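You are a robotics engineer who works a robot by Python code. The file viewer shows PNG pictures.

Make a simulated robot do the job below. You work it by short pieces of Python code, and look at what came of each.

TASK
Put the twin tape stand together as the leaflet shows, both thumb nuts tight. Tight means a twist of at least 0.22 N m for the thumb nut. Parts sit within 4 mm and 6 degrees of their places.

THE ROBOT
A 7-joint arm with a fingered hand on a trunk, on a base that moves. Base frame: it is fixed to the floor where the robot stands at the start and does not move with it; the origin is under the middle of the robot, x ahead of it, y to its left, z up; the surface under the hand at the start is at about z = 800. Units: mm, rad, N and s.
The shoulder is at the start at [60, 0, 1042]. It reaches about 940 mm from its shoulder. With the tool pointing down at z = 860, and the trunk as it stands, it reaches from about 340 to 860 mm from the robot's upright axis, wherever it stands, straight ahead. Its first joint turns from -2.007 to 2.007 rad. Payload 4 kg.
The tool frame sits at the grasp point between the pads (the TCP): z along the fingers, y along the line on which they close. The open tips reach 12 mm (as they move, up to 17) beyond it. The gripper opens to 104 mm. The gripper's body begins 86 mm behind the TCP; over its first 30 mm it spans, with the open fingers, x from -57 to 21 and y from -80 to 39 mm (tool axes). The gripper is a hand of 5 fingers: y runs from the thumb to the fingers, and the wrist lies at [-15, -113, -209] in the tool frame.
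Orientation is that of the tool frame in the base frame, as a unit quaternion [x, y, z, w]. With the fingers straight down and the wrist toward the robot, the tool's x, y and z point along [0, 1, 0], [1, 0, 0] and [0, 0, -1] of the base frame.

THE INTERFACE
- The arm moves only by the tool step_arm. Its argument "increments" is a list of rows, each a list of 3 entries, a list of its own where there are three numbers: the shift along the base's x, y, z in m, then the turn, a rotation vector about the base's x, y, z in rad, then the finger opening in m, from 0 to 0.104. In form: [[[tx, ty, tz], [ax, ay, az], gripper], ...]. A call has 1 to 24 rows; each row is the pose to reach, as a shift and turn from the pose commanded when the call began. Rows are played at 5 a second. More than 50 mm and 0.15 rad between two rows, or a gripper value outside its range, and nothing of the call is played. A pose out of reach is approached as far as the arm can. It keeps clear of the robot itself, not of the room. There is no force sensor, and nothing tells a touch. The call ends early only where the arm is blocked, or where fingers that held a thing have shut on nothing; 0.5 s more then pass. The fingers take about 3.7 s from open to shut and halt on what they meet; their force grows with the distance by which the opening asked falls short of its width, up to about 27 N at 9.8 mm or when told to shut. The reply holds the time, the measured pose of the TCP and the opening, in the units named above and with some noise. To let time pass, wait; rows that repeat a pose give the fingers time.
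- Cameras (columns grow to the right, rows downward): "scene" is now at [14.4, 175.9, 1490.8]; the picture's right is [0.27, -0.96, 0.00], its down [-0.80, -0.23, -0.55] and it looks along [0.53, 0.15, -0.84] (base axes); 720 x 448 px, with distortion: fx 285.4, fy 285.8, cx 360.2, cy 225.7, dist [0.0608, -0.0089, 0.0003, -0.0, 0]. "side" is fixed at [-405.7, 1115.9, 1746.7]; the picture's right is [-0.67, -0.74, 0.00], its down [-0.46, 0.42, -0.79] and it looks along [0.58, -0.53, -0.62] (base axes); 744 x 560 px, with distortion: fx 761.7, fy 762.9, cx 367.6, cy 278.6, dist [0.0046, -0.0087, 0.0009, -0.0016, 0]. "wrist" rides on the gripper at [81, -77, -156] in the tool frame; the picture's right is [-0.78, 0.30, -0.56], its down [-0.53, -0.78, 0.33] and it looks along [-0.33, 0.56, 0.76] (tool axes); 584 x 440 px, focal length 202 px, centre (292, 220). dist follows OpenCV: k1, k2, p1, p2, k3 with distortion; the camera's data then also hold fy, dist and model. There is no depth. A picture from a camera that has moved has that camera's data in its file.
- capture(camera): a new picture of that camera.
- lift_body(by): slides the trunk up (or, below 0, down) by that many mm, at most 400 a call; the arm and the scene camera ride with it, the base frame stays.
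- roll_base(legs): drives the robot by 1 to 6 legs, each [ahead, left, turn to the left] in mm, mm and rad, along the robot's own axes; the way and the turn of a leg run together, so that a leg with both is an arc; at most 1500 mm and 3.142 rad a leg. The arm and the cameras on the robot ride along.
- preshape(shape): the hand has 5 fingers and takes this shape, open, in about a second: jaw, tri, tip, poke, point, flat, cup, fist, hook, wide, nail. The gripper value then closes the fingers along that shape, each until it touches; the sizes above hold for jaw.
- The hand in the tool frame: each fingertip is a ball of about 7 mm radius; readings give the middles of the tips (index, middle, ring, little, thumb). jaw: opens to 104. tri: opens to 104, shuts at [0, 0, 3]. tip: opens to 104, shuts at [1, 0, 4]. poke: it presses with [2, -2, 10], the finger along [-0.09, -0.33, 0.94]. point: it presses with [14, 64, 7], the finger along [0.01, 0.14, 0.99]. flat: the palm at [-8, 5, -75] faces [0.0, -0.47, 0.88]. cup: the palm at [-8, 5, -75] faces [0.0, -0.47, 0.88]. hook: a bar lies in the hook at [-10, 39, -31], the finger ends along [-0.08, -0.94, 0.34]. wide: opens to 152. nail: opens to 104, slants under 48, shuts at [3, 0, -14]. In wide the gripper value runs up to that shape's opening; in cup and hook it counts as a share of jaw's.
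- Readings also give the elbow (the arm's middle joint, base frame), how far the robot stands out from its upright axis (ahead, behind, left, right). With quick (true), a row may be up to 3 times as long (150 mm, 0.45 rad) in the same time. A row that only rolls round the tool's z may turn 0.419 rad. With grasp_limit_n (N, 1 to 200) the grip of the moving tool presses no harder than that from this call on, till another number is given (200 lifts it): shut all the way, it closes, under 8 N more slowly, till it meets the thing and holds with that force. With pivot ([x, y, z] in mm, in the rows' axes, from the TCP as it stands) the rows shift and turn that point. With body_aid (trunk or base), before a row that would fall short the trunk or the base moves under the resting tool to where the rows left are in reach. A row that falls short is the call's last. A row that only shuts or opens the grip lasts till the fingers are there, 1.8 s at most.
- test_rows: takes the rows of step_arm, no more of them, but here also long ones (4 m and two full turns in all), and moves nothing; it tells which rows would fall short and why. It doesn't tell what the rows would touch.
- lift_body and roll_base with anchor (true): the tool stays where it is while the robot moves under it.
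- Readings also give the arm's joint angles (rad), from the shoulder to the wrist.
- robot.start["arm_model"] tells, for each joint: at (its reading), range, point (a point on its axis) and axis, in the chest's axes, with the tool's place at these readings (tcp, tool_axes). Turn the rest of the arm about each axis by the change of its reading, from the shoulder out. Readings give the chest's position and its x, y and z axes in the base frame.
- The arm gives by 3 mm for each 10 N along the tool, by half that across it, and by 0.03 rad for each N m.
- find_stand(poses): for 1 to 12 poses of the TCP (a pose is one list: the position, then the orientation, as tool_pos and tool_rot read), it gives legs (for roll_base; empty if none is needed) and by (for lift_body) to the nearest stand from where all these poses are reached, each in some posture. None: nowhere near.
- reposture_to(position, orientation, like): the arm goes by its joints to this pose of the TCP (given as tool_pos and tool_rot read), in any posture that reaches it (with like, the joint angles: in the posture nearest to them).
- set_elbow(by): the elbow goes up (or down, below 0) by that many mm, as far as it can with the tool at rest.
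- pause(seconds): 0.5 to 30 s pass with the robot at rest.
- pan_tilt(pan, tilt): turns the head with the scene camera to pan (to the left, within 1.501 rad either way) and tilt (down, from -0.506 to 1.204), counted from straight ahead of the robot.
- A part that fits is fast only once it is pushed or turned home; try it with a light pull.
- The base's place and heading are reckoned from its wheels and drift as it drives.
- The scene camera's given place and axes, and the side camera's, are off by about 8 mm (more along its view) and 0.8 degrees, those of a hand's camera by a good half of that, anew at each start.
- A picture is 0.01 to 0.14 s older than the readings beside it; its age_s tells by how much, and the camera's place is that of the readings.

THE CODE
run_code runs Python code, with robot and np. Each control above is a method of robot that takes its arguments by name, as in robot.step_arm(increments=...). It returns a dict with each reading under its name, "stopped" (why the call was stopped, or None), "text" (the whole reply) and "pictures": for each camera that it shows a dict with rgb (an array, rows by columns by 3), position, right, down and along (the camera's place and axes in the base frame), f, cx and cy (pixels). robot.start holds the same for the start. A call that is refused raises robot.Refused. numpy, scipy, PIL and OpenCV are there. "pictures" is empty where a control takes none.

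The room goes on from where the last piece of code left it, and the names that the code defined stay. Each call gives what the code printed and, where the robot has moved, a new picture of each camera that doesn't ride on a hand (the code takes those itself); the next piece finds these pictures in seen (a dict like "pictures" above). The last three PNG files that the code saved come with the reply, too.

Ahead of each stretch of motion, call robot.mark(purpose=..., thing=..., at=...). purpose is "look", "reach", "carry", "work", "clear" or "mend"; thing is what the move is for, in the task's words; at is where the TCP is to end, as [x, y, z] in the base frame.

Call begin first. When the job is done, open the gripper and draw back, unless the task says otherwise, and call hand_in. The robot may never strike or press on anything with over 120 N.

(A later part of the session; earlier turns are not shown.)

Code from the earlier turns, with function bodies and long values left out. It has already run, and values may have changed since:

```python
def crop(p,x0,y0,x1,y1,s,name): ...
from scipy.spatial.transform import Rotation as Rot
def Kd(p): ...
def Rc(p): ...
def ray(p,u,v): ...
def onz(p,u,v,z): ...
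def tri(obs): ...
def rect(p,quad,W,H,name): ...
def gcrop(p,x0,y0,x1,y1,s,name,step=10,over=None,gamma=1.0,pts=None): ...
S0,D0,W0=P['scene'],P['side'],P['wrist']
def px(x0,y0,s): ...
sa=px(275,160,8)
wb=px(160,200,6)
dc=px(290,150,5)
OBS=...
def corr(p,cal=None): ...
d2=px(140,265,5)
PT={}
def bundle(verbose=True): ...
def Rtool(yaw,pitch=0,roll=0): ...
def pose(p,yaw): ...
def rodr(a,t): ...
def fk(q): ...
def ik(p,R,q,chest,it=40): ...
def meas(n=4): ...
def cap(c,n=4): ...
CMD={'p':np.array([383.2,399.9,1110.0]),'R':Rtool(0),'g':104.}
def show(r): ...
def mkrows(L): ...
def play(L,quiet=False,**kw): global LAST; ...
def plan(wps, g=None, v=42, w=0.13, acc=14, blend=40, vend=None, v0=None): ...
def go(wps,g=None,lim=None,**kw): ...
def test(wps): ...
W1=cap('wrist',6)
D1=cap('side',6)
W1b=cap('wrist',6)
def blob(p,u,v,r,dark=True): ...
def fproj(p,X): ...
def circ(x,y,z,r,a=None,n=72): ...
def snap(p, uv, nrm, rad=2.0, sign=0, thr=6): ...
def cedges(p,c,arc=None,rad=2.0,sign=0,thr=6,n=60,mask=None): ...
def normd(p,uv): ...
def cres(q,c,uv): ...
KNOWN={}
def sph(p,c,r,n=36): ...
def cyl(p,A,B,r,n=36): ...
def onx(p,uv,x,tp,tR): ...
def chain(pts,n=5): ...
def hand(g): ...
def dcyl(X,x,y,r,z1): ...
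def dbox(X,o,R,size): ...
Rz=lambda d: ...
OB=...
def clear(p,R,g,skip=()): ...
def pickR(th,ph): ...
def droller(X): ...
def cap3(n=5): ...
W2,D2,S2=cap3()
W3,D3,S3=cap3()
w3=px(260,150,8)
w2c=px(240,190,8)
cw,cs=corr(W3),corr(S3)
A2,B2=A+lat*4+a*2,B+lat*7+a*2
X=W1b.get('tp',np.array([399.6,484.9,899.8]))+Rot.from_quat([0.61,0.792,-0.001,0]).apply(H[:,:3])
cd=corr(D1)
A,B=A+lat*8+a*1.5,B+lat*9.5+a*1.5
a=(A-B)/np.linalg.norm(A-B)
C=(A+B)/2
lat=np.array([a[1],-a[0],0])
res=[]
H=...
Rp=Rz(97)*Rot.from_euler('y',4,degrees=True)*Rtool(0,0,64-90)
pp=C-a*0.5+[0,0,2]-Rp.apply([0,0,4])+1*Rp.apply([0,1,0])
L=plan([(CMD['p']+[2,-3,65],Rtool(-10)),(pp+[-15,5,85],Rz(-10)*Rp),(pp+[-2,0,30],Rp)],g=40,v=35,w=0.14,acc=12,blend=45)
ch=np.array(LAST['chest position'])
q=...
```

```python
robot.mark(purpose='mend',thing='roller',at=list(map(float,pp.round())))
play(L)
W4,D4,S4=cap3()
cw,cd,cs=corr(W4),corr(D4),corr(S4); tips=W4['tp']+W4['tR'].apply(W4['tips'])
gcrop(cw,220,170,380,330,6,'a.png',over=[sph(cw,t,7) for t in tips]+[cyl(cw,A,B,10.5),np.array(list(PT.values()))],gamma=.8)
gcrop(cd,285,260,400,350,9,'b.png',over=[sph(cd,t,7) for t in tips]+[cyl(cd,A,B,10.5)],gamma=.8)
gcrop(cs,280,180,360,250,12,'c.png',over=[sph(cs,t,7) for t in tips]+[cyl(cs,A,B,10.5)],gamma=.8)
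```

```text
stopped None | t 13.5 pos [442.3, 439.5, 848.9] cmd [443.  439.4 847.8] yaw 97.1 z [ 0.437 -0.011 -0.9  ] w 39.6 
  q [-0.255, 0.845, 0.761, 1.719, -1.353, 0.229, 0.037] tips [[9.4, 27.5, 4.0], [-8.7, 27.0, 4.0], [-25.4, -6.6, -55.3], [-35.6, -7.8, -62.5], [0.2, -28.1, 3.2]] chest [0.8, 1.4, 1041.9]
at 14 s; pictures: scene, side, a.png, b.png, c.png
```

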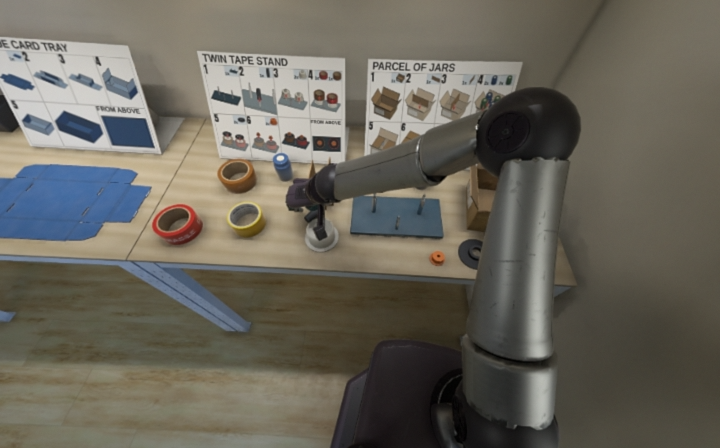

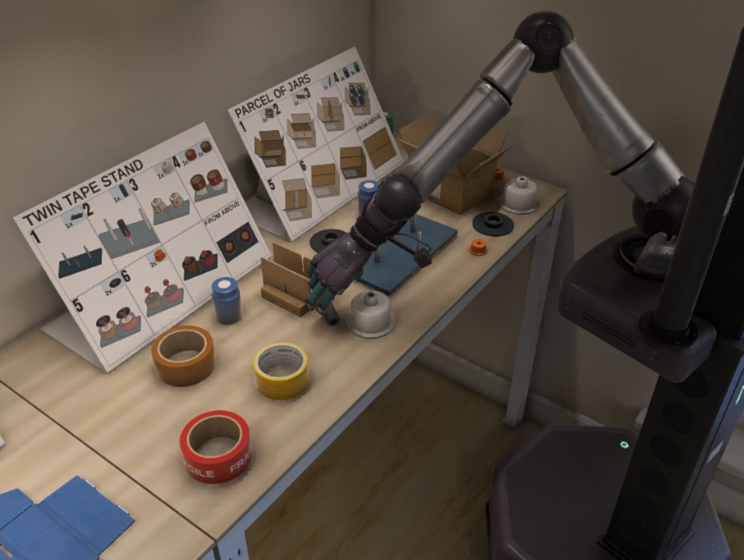

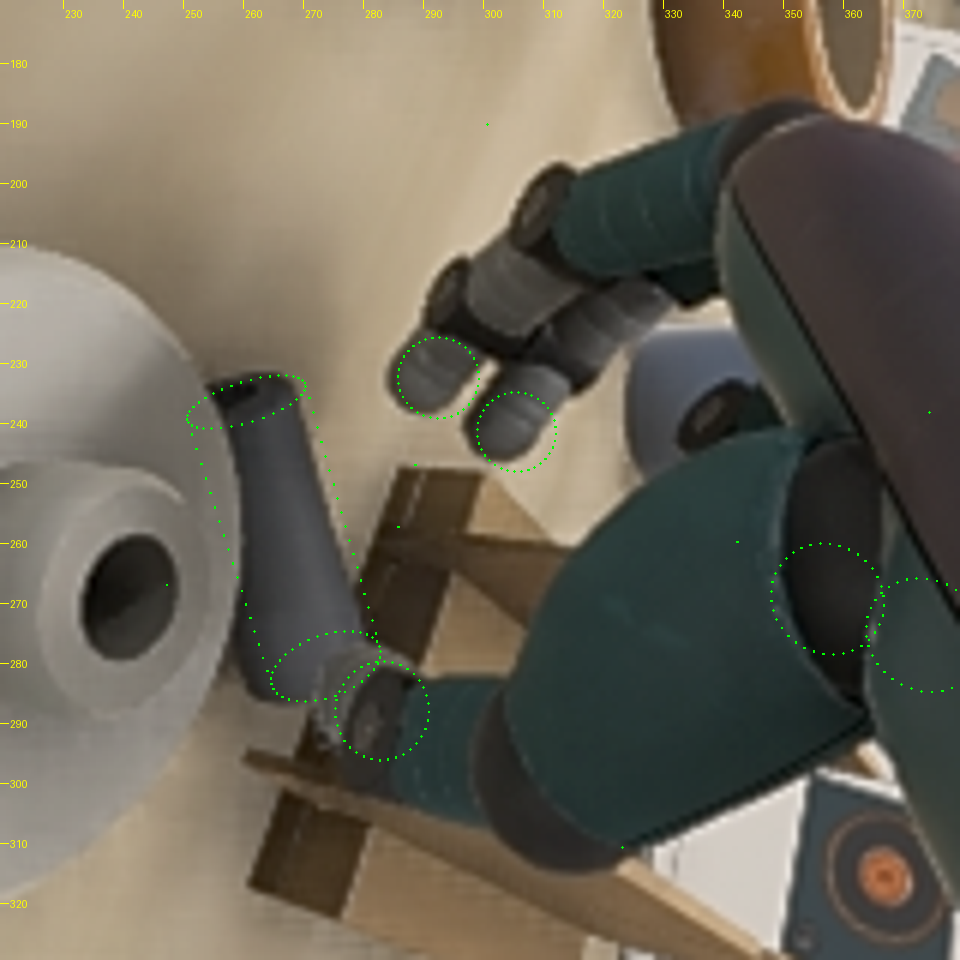

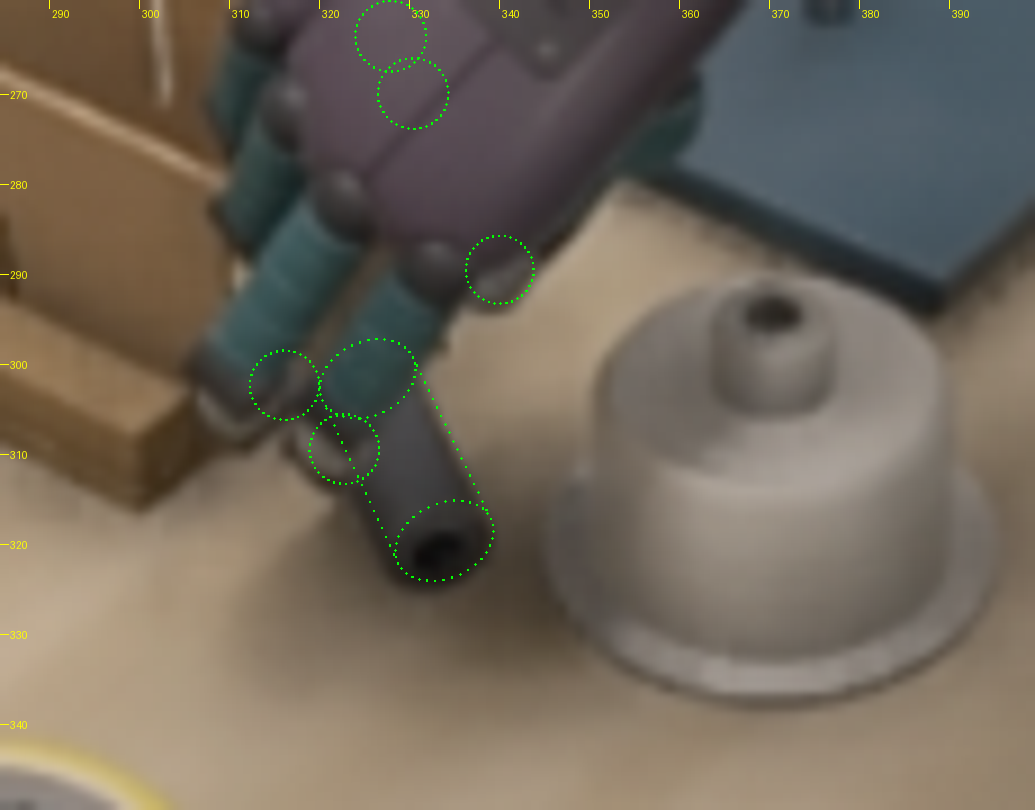

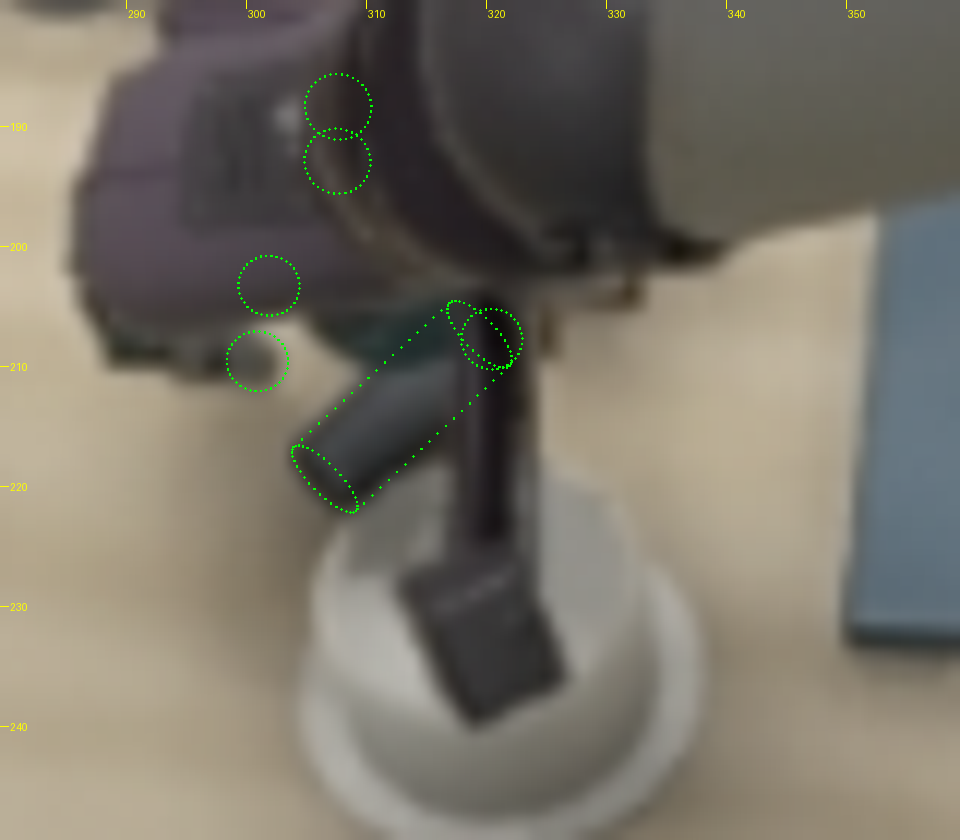

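```python
w4=px(220,170,6)
OBS['hubA'].append((W4,*w4(131,597)))
OBS['rackNLb'].append((W4,*w4(398,467)))
OBS['card2Nb']=[(D0,*dc(219,747)),(W0,*wb(415,292)),(S0,*sa(406,400)),(W4,*w4(243,758))]
bundle()
cw,cd,cs=corr(W4),corr(D4),corr(S4)
ZT=PT['rackNLb'][2]
d4=px(285,260,9)
An=onz(cd,*d4(437,553),ZT+10.7); print(An)
sh=An-A
gcrop(cw,220,170,380,330,6,'a.png',over=[sph(cw,t,7) for t in tips]+[cyl(cw,A+sh,B+sh,10.5),np.array(list(PT.values()))],gamma=.8)
gcrop(cd,285,260,400,350,9,'b.png',over=[sph(cd,t,7) for t in tips]+[cyl(cd,A+sh,B+sh,10.5)],gamma=.8)
gcrop(cw,0,0,584,440,2,'c.png',step=50,over=[np.array(list(PT.values())),circ(*PT['yellow'],38),circ(*PT['red'],38)])
```

```text
scene [ 0.2339  2.3445  5.1505  0.0022 -0.0024 -0.0107]
side [0.599  0.6797 8.7522 0.0037 0.0022 0.0071]
wrist [-3.6772 -3.0039 -2.4139  0.0066 -0.0066 -0.0059]
roller [397.8 486.8 851. ] [0.8 0.7 2.6] [(-0.1, -0.0), (0.1, 0.2), (-0.2, 0.0)]
hubA [384.4 390.6 860.6] [0.7 0.5 2.5] [(-0.1, -0.0), (0.3, 0.0), (-0.1, 0.1), (-0.1, 0.1), (0.0, 0.0)]
hubB [ 459.2 -134.8  860.7] [2.7 2.4 2.5] [(0.1, -0.1), (-0.0, 0.2)]
nutA [399.8  72.  816.6] [1.7 1.5 2.6] [(-0.1, -0.2), (0.1, 0.2), (0.1, -0.3), (-0.2, -0.0)]
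nutB [ 568.8 -186.9  816.6] [3.1 2.7 2.6] [(0.1, 0.2), (-0.2, 0.1)]
discA [625.9 283.5 811.5] [1.9 1.4 2.9] [(-0.2, -0.3), (0.6, -0.1), (0.1, 0.3)]
discB [441.1 -24.7 811.6] [2.2 2.  2.9] [(-0.0, -0.0), (0.7, -0.1), (0.0, 0.4)]
cFL [540.1 342.3 811.2] [1.2 0.9 2.6] [(0.0, 0.1), (-0.2, 0.1), (-0.1, -0.3)]
cNL [413.7 315.7 811.2] [1.  0.8 2.6] [(-0.1, -0.1), (0.0, -0.2), (-0.0, -0.5), (-0.1, 0.4)]
cNR [465.7  65.7 811.2] [2.  1.7 2.6] [(-0.3, -0.1), (0.2, -0.2)]
cFR [592.5  91.8 811.2] [2.  1.6 2.6] [(-0.1, -0.1), (0.1, -0.1)]
pinL [498.8 268.8 894.5] [1.2 0.9 2.5] [(0.1, 0.2), (0.4, -0.1), (-0.1, 0.1)]
pinR [525.2 140.6 894.5] [1.7 1.3 2.5] [(0.2, 0.2), (-0.2, -0.1)]
pinC [457.3 193.2 870.1] [1.5 1.1 2.6] [(0.2, 0.3), (-0.2, -0.1)]
pinLb [498.8 268.8 811.3] [1.2 0.9 2.6] [(0.0, -0.0), (-0.2, 0.0), (0.0, 0.1)]
pinRb [525.2 140.6 811.4] [1.7 1.3 2.6] [(0.0, -0.0), (-0.0, 0.4)]
pinCb [457.4 193.1 811.4] [1.4 1.1 2.6] [(0.0, -0.0), (0.1, -0.1), (-0.4, 0.0)]
jar1 [572.  578.8 875.3] [1.4 1.  2.8] [(-0.0, -0.2), (0.0, -0.7), (-0.3, 0.2)]
jar2 [650.8 154.1 874.2] [1.8 2.1 2.4] [(-0.2, 0.1), (0.0, -0.2), (-0.1, -0.0)]
brown [514.5 707.  842.2] [1.5 1.3 2.7] [(-0.0, 0.0), (0.0, -0.0)]
red [310.4 774.8 842.2] [1.4 1.4 2.7] [(0.0, 0.0), (-0.0, 0.0)]
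yellow [373.  604.2 841.9] [1.1 1.  2.6] [(0.0, -0.1), (0.0, 0.0)]
rackNLb [481.  479.9 796.4] [0.6 0.5 2.4] [(0.0, 0.1), (0.1, 0.4), (-0.2, -0.0), (0.1, 0.4), (-0.1, -0.1), (0.1, -0.1), (0.1, 0.1)]
card1Nb [474.6 459.3 806. ] [1.  1.  2.6] [(-0.4, 0.1), (0.2, -0.1), (0.2, 0.1)]
card1Nt [470.6 461.6 879.1] [0.8 0.8 2.3] [(-0.1, 1.5), (0.1, -0.0), (0.1, -0.1)]
card2Nt [469. 407. 877.] [0.9 1.  2.4] [(0.4, 0.1), (-0.1, 0.2), (-0.0, -0.3)]
card2Nb [470.6 407.2 805.6] [1.  0.6 2.5] [(0.1, -0.0), (0.2, -0.2), (0.2, 0.1), (-0.0, -0.2)]
[421.04335215 449.59769776 807.0747638 ]
at 14 s; pictures: a.png, b.png, c.png
```

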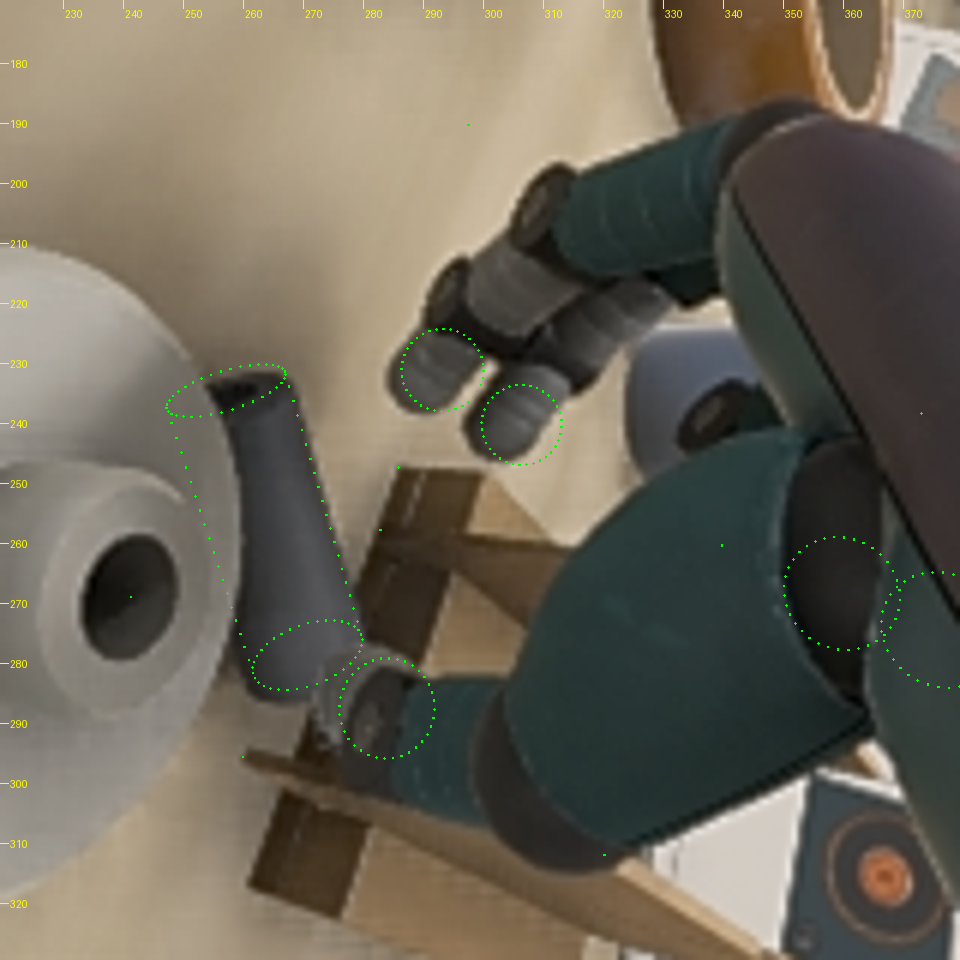

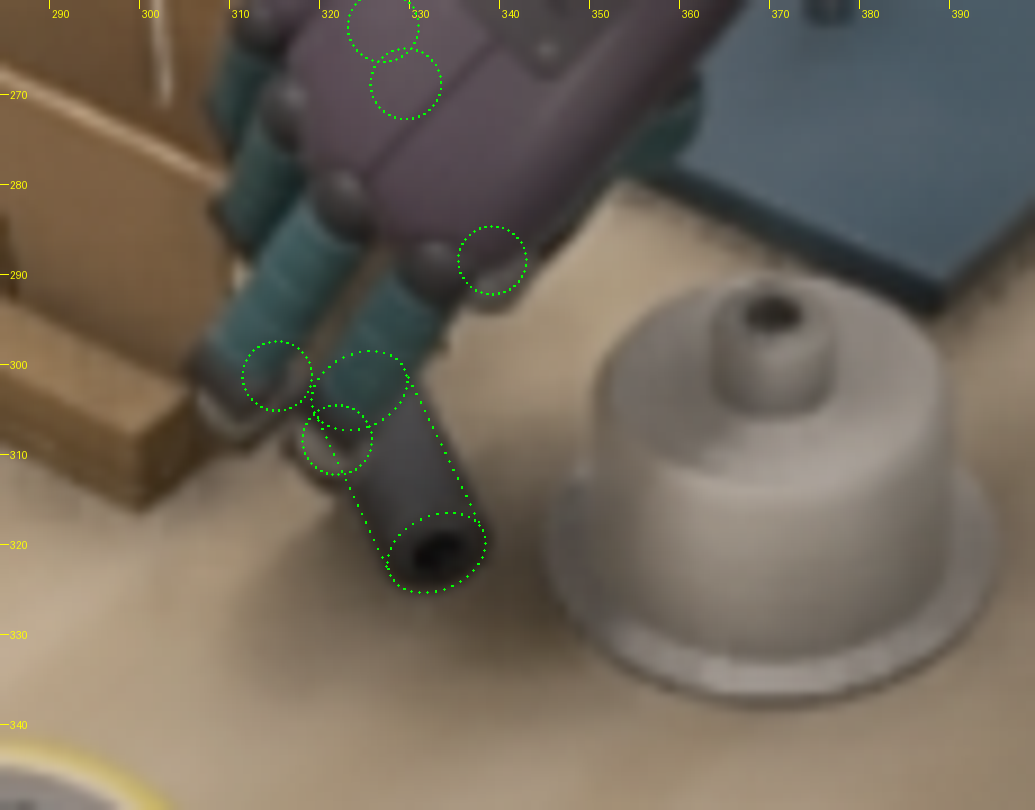

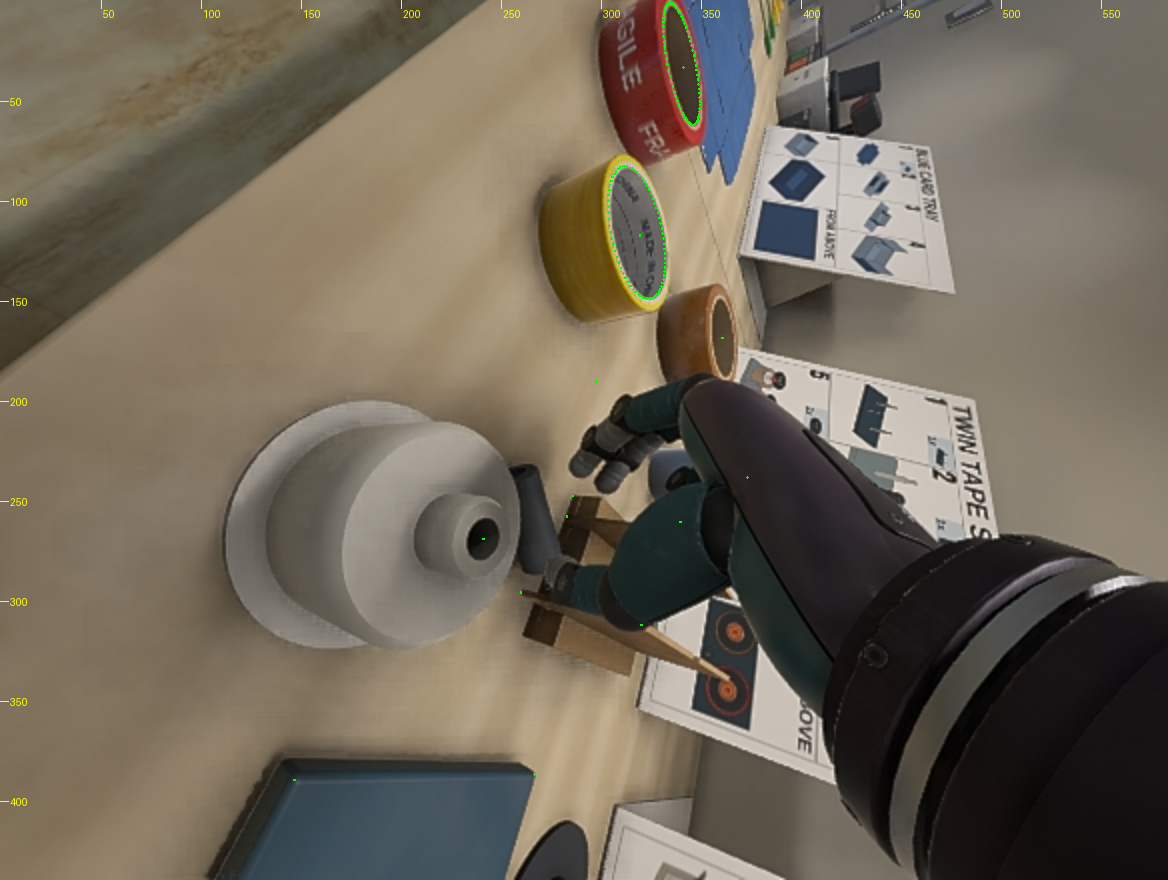

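```python
W0['tp'],W0['tR']=np.array([383.1,399.9,1109.8]),Rot.from_quat([.707,.707,0,0])
W1['tp'],W1['tR']=np.array([399.6,484.9,899.8]),Rot.from_quat([0.61,0.792,-0.001,0]); W1['tips']=W2['tips']
WS=[W0,W1,W2,W3,W4]
def mount():
    global MT,MR
    t=np.array([p['tR'].inv().apply(p['position']-p['tp']) for p in WS]); R=Rot.from_matrix([Rc(p)@p['tR'].as_matrix() for p in WS])
    MT,MR=t.mean(0),R.mean().as_matrix(); return t,(R*R.mean().inv()).as_rotvec()
print(mount())
def toolcam(): return {'cam':'wrist','position':MT,'right':MR[0],'down':MR[1],'along':MR[2],'f':201.5,'cx':292.,'cy':220.}
def toolpose(p):
    R=Rot.from_matrix(Rc(p).T@MR); return p['position']-R.apply(MT),R
TC=toolcam()
for n,X,uv in [('i1',W1['tips'][0],(291.2,229.2)),('m1',W1['tips'][1],(304.7,237.8)),('i4',W4['tips'][0],(291.0,231.5)),('m4',W4['tips'][1],(303.5,239.8))]:
    OBS[n]=[(TC,*uv)]; KNOWN[n]=(X,0.9); PT[n]=X
OBS['card1Nt']=OBS['card1Nt'][1:]
OBS['cFL'].append((W4,534/2-.5,774/2-.5))
bundle()
cw,cd,cs=corr(W4),corr(D4),corr(S4)
An,e=tri([(cd,*d4(437,553)),(cw,*w4(233,397))]); print(An,e)
Bn=onz(cw,*w4(300,667),An[2]); print(Bn,np.linalg.norm(An-Bn))
gcrop(cw,220,200,320,300,10,'a.png',over=[cyl(cw,An,Bn,10.7)],gamma=.7)
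gcrop(cd,305,280,360,335,16,'b.png',over=[cyl(cd,An,Bn,10.7)],gamma=.7)
```

```text
(array([[  82.6       ,  -77.7       , -155.6       ],
       [  82.18879689,  -77.99159486, -156.87703081],
       [  81.15656306,  -78.34534352, -156.41236978],
       [  80.68744385,  -78.45128058, -155.96997461],
       [  82.34077201,  -77.44828678, -154.69082113]]), array([[ 0.00069316,  0.00097903,  0.00033403],
       [ 0.00012737, -0.00088109,  0.00046265],
       [-0.00111357,  0.00079927,  0.00019791],
       [-0.00130019,  0.00151475, -0.00169732],
       [ 0.00159322, -0.00241197,  0.00070273]]))
scene [ 0.3997  1.5966  3.0898  0.002  -0.0023 -0.0119]
side [ 0.7519 -1.4291  9.0248  0.0035  0.0016  0.0058]
wrist [-1.4387 -3.2869 -4.8112  0.0074 -0.0061 -0.0068]
roller [397.1 486.2 854.4] [0.7 0.5 1.2] [(-0.1, -0.0), (0.1, 0.2), (-0.1, 0.0)]
hubA [383.6 390.1 864. ] [0.5 0.4 0.8] [(-0.1, -0.1), (0.3, -0.0), (-0.1, 0.0), (-0.1, 0.1), (0.0, 0.0)]
hubB [ 457.4 -134.3  864. ] [2.5 2.2 0.9] [(0.0, -0.1), (0.0, 0.1)]
nutA [398.7  72.  819.8] [1.6 1.4 1.2] [(-0.1, -0.2), (0.1, 0.2), (0.0, -0.3), (-0.2, 0.0)]
nutB [ 566.9 -186.5  819.9] [3.  2.5 1.2] [(0.1, 0.2), (-0.2, 0.1)]
discA [624.6 282.8 814.9] [1.6 1.2 1.5] [(-0.2, -0.3), (0.6, -0.1), (0.1, 0.3)]
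discB [439.7 -24.5 814.9] [2.  1.9 1.5] [(-0.1, -0.0), (0.7, -0.1), (0.0, 0.3)]
cFL [538.8 341.7 814.4] [1.  0.6 0.9] [(0.0, 0.1), (-0.2, 0.2), (-0.1, -0.1), (0.1, 0.1)]
cNL [412.8 315.2 814.4] [0.9 0.7 1. ] [(-0.1, -0.1), (0.0, -0.3), (-0.0, -0.5), (-0.2, 0.4)]
cNR [464.4  65.6 814.4] [1.8 1.6 1. ] [(-0.3, -0.1), (0.2, -0.2)]
cFR [591.1  91.5 814.5] [1.8 1.4 1. ] [(-0.1, -0.1), (0.1, -0.1)]
pinL [497.7 268.3 897.7] [1.  0.8 1.1] [(0.1, 0.2), (0.4, -0.1), (-0.1, 0.1)]
pinR [523.9 140.3 897.6] [1.6 1.2 1.1] [(0.2, 0.2), (-0.2, -0.1)]
pinC [456.3 192.9 873.3] [1.3 1.  1.2] [(0.2, 0.3), (-0.2, -0.1)]
pinLb [497.7 268.2 814.6] [1.  0.8 1. ] [(0.0, -0.0), (-0.2, 0.0), (0.0, 0.1)]
pinRb [523.9 140.3 814.6] [1.5 1.2 1. ] [(0.0, -0.0), (-0.0, 0.4)]
pinCb [456.3 192.8 814.6] [1.2 1.  1. ] [(0.0, -0.0), (0.1, -0.1), (-0.5, 0.0)]
jar1 [571.  577.8 878.7] [1.3 0.8 1.4] [(0.0, -0.1), (0.0, -0.6), (-0.3, 0.2)]
jar2 [649.9 152.9 876.8] [1.6 1.9 1.4] [(-0.2, 0.1), (0.0, -0.2), (-0.0, -0.0)]
brown [513.8 705.8 845.8] [1.5 1.1 1.5] [(-0.0, 0.0), (0.0, -0.0)]
red [310.1 773.7 845.8] [1.4 1.2 1.5] [(0.0, 0.0), (-0.0, 0.0)]
yellow [372.5 603.3 845.4] [1.  0.8 1.3] [(0.0, -0.1), (0.0, 0.0)]
rackNLb [480.3 479.3 799.5] [0.4 0.3 0.8] [(0.0, 0.2), (0.0, 0.6), (-0.2, -0.0), (-0.1, 0.4), (0.0, -0.2), (0.2, -0.3), (0.1, 0.0)]
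card1Nb [473.8 458.6 808.7] [0.8 0.9 1.6] [(-0.4, 0.1), (0.2, -0.1), (0.2, 0.1)]
card1Nt [469.8 461.  881.9] [0.6 0.7 1. ] [(-0.0, 0.0), (-0.0, -0.0)]
card2Nt [468.3 406.2 879.9] [0.7 0.8 1. ] [(0.4, 0.2), (-0.1, 0.2), (-0.0, -0.4)]
card2Nb [469.6 406.5 809. ] [0.8 0.4 1. ] [(0.1, -0.0), (0.2, -0.2), (0.2, 0.1), (0.0, -0.2)]
i1 [ 9.3 30.3  4.7] [0.6 0.6 0.8] [(0.1, 0.0)]
m1 [-8.9 30.1  4. ] [0.6 0.6 0.8] [(0.0, -0.0)]
i4 [ 9.  27.3  4. ] [0.6 0.6 0.8] [(-0.0, -0.0)]
m4 [-8.3 27.1  4.1] [0.6 0.6 0.8] [(0.0, 0.0)]
[421.28226518 448.67745274 810.56303587] [array([-0.3, -0.4]), array([-0.7, -0.4])]
[470.08201985 425.04908359 810.56303587] 54.21914684531232
at 14 s; pictures: a.png, b.png
```

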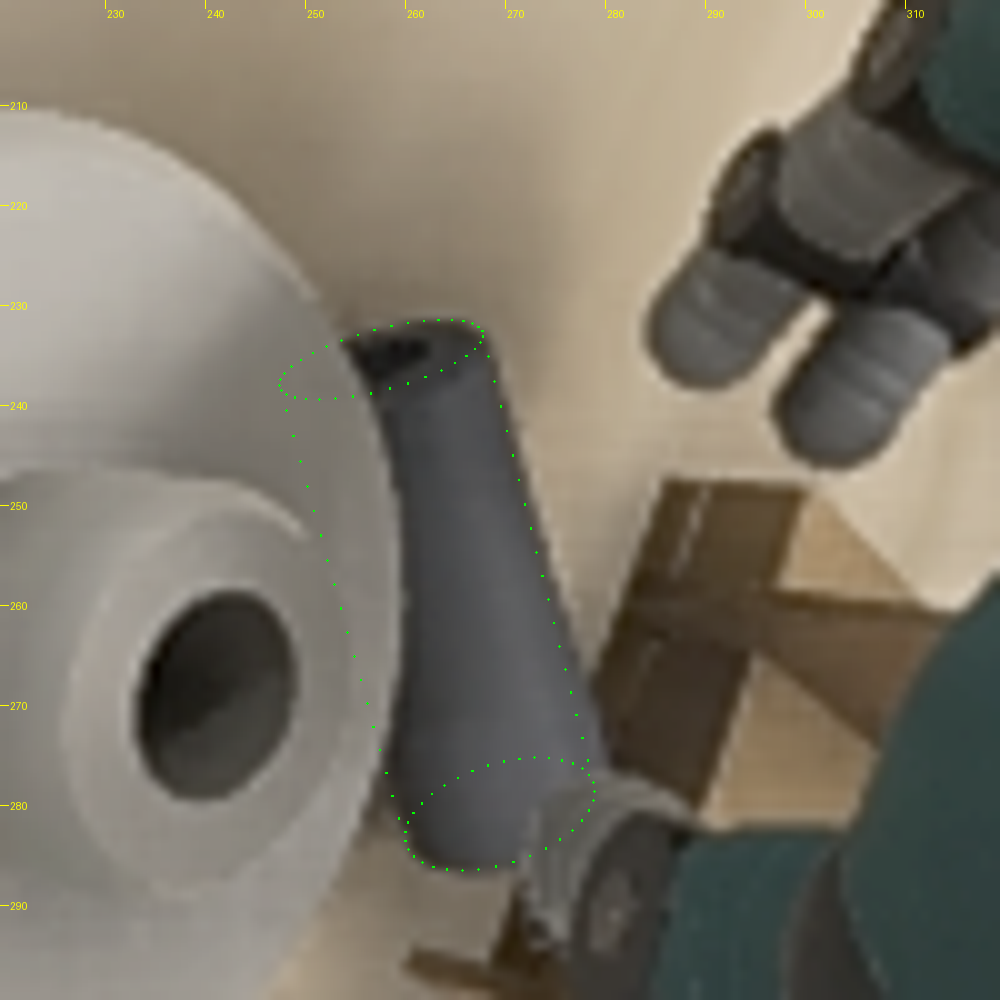

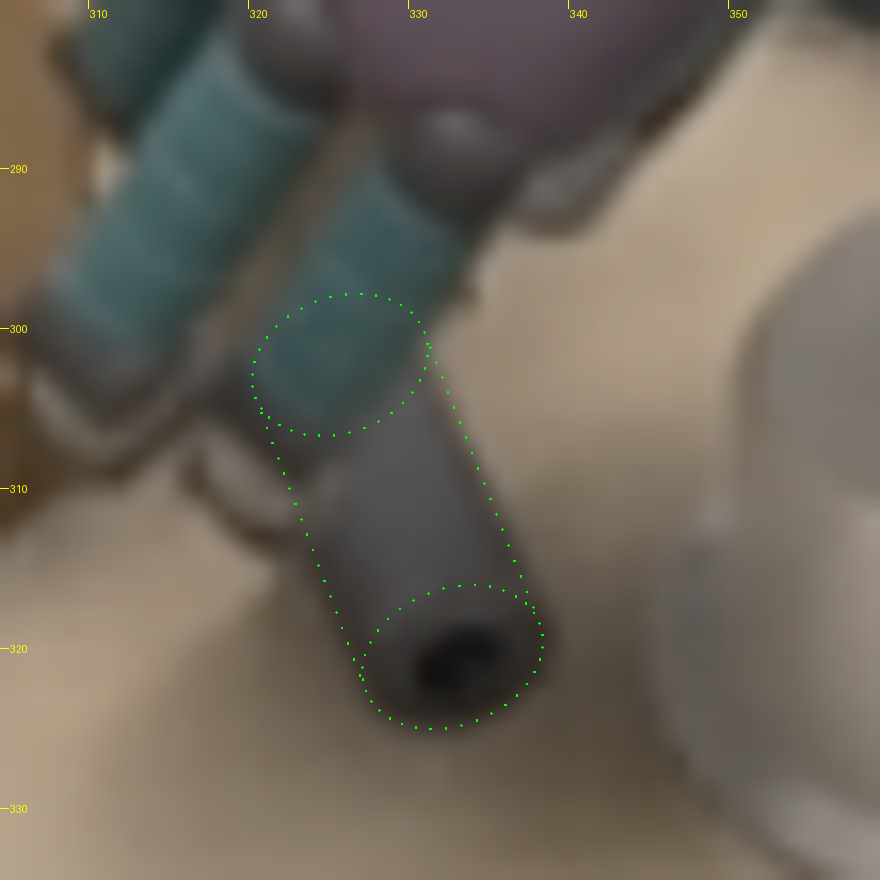

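```python
ZT=800
pp=np.array([444.8,437.9,815.0])
robot.mark(purpose='mend',thing='roller',at=list(map(float,pp.round())))
go([(pp,None)],v=9,acc=3,v0=6)
play([(pp,Rp,0)]*2,grasp_limit_n=12)
W5,D5,S5=cap3()
cw,cd,cs=corr(W5),corr(D5),corr(S5)
gcrop(cw,220,170,380,330,6,'a.png',over=[PT['hubA'],PT['rackNLb']],gamma=.7)
gcrop(cd,285,260,400,350,9,'b.png',over=[PT['hubA']],gamma=.7)
gcrop(cs,280,180,360,250,12,'c.png',gamma=.7)
```

```text
stopped None | t 14.9 pos [443.2, 438.0, 817.5] cmd [444.8 437.9 815. ] yaw 97.0 z [ 0.438 -0.007 -0.899] w 39.6 
  q [-0.353, 0.86, 0.604, 1.717, -1.604, 0.122, 0.326] tips [[8.2, 27.1, 4.0], [-8.7, 27.0, 4.0], [-25.4, -6.6, -55.3], [-35.6, -7.8, -62.5], [0.2, -28.1, 3.2]] chest [1.6, 1.5, 1042.7]
stopped None | t 17.2 pos [443.2, 437.6, 817.0] cmd [444.8 437.9 815. ] yaw 97.0 z [ 0.438 -0.011 -0.899] w 19.4 
  q [-0.354, 0.862, 0.604, 1.717, -1.604, 0.124, 0.326] tips [[8.1, 19.5, 4.3], [-9.3, 12.3, 3.4], [-25.4, -6.7, -62.6], [-35.9, -7.0, -68.9], [-0.3, -19.0, 3.3]] chest [1.6, 1.5, 1042.6]
at 17 s; pictures: scene, side, a.png, b.png, c.png
```

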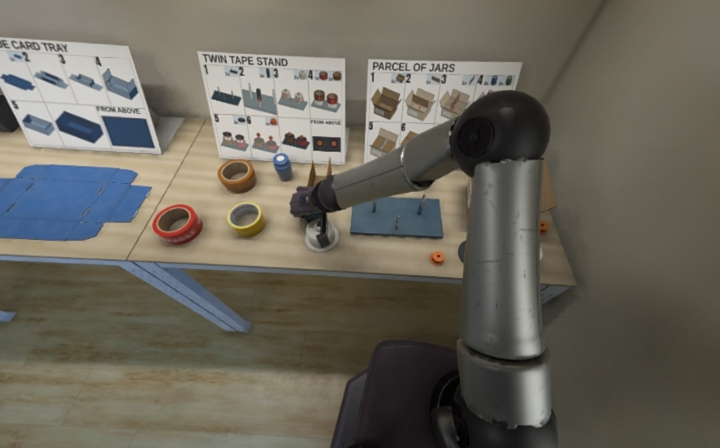

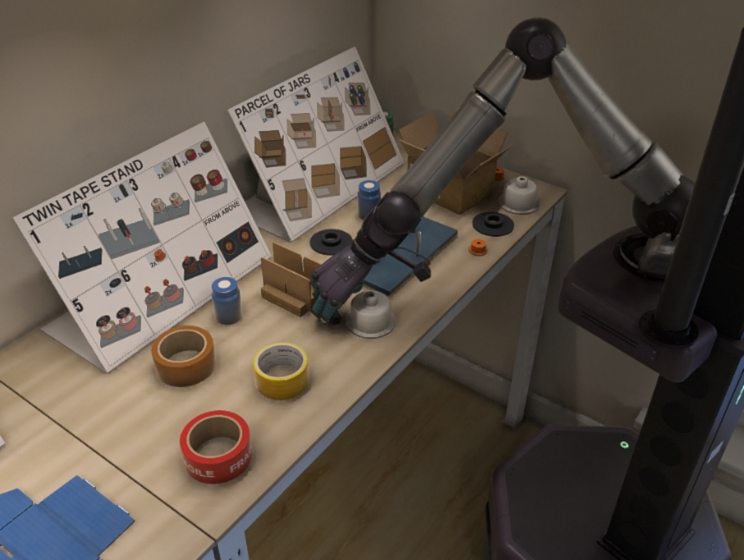

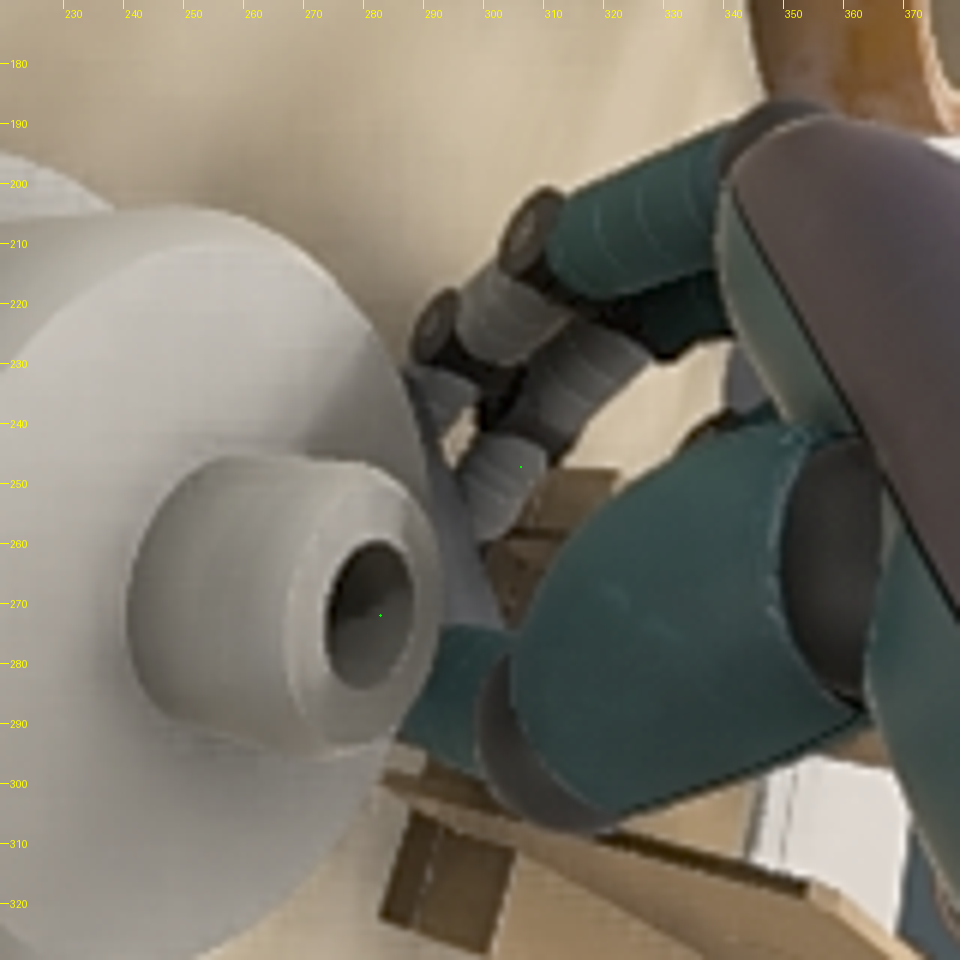

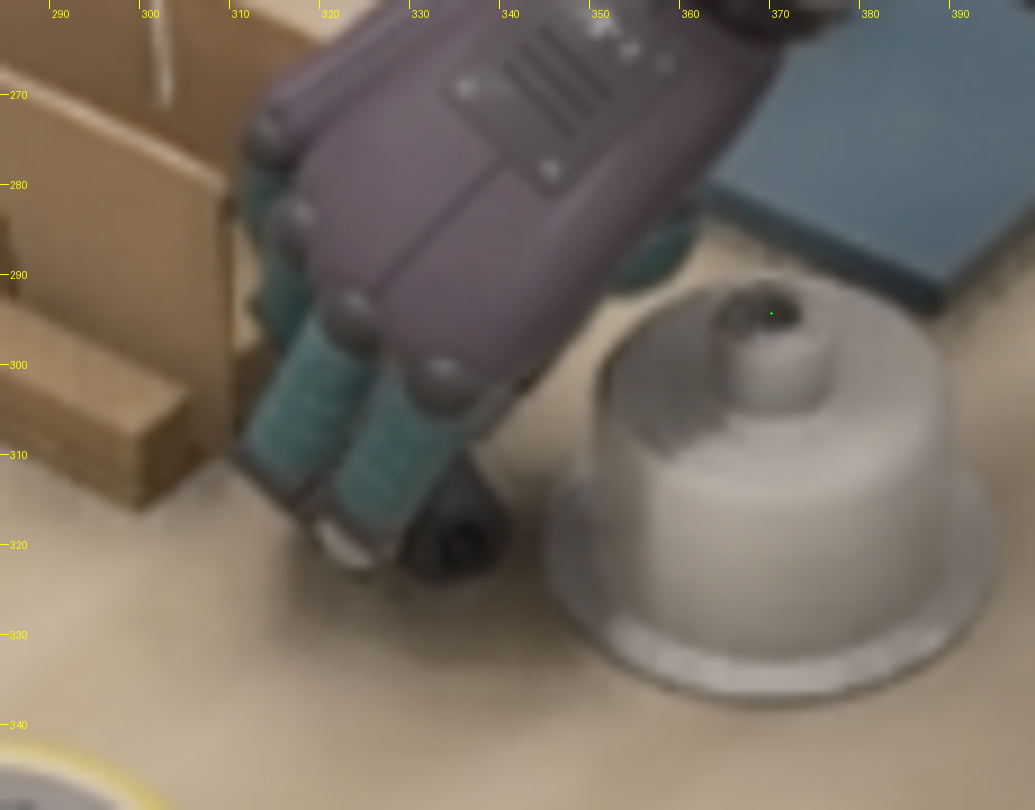

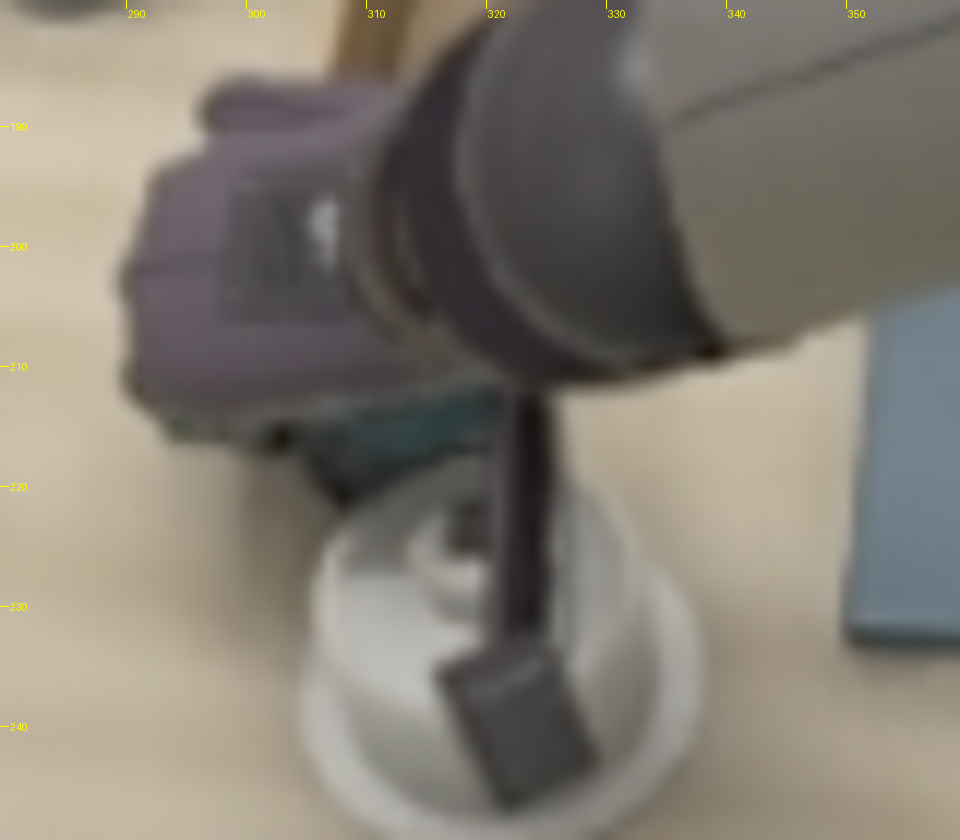

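```python
robot.mark(purpose='carry',thing='roller',at=[440,438,895])
go([(pp+[-5,0,80],None)],v=22,acc=6,vend=10)
W6,D6,S6=cap3()
cw,cd,cs=corr(W6),corr(D6),corr(S6)
gcrop(cw,250,200,340,310,9,'a.png',gamma=.7)
gcrop(cd,285,240,365,310,12,'b.png',gamma=.7)
gcrop(cs,280,170,350,230,12,'c.png',gamma=.7)
```

```text
stopped None | t 19.1 pos [438.4, 437.4, 894.9] cmd [439.8 437.9 895. ] yaw 97.0 z [ 0.438 -0.011 -0.899] w 20.5 
  q [-0.154, 0.801, 0.922, 1.719, -1.178, 0.342, -0.147] tips [[7.9, 18.3, 3.3], [-9.3, 12.3, 3.4], [-25.2, -4.0, -65.8], [-37.1, -6.2, -70.3], [-0.3, -19.0, 3.3]] chest [1.8, 1.6, 1042.2]
at 19 s; pictures: scene, side, a.png, b.png, c.png
```

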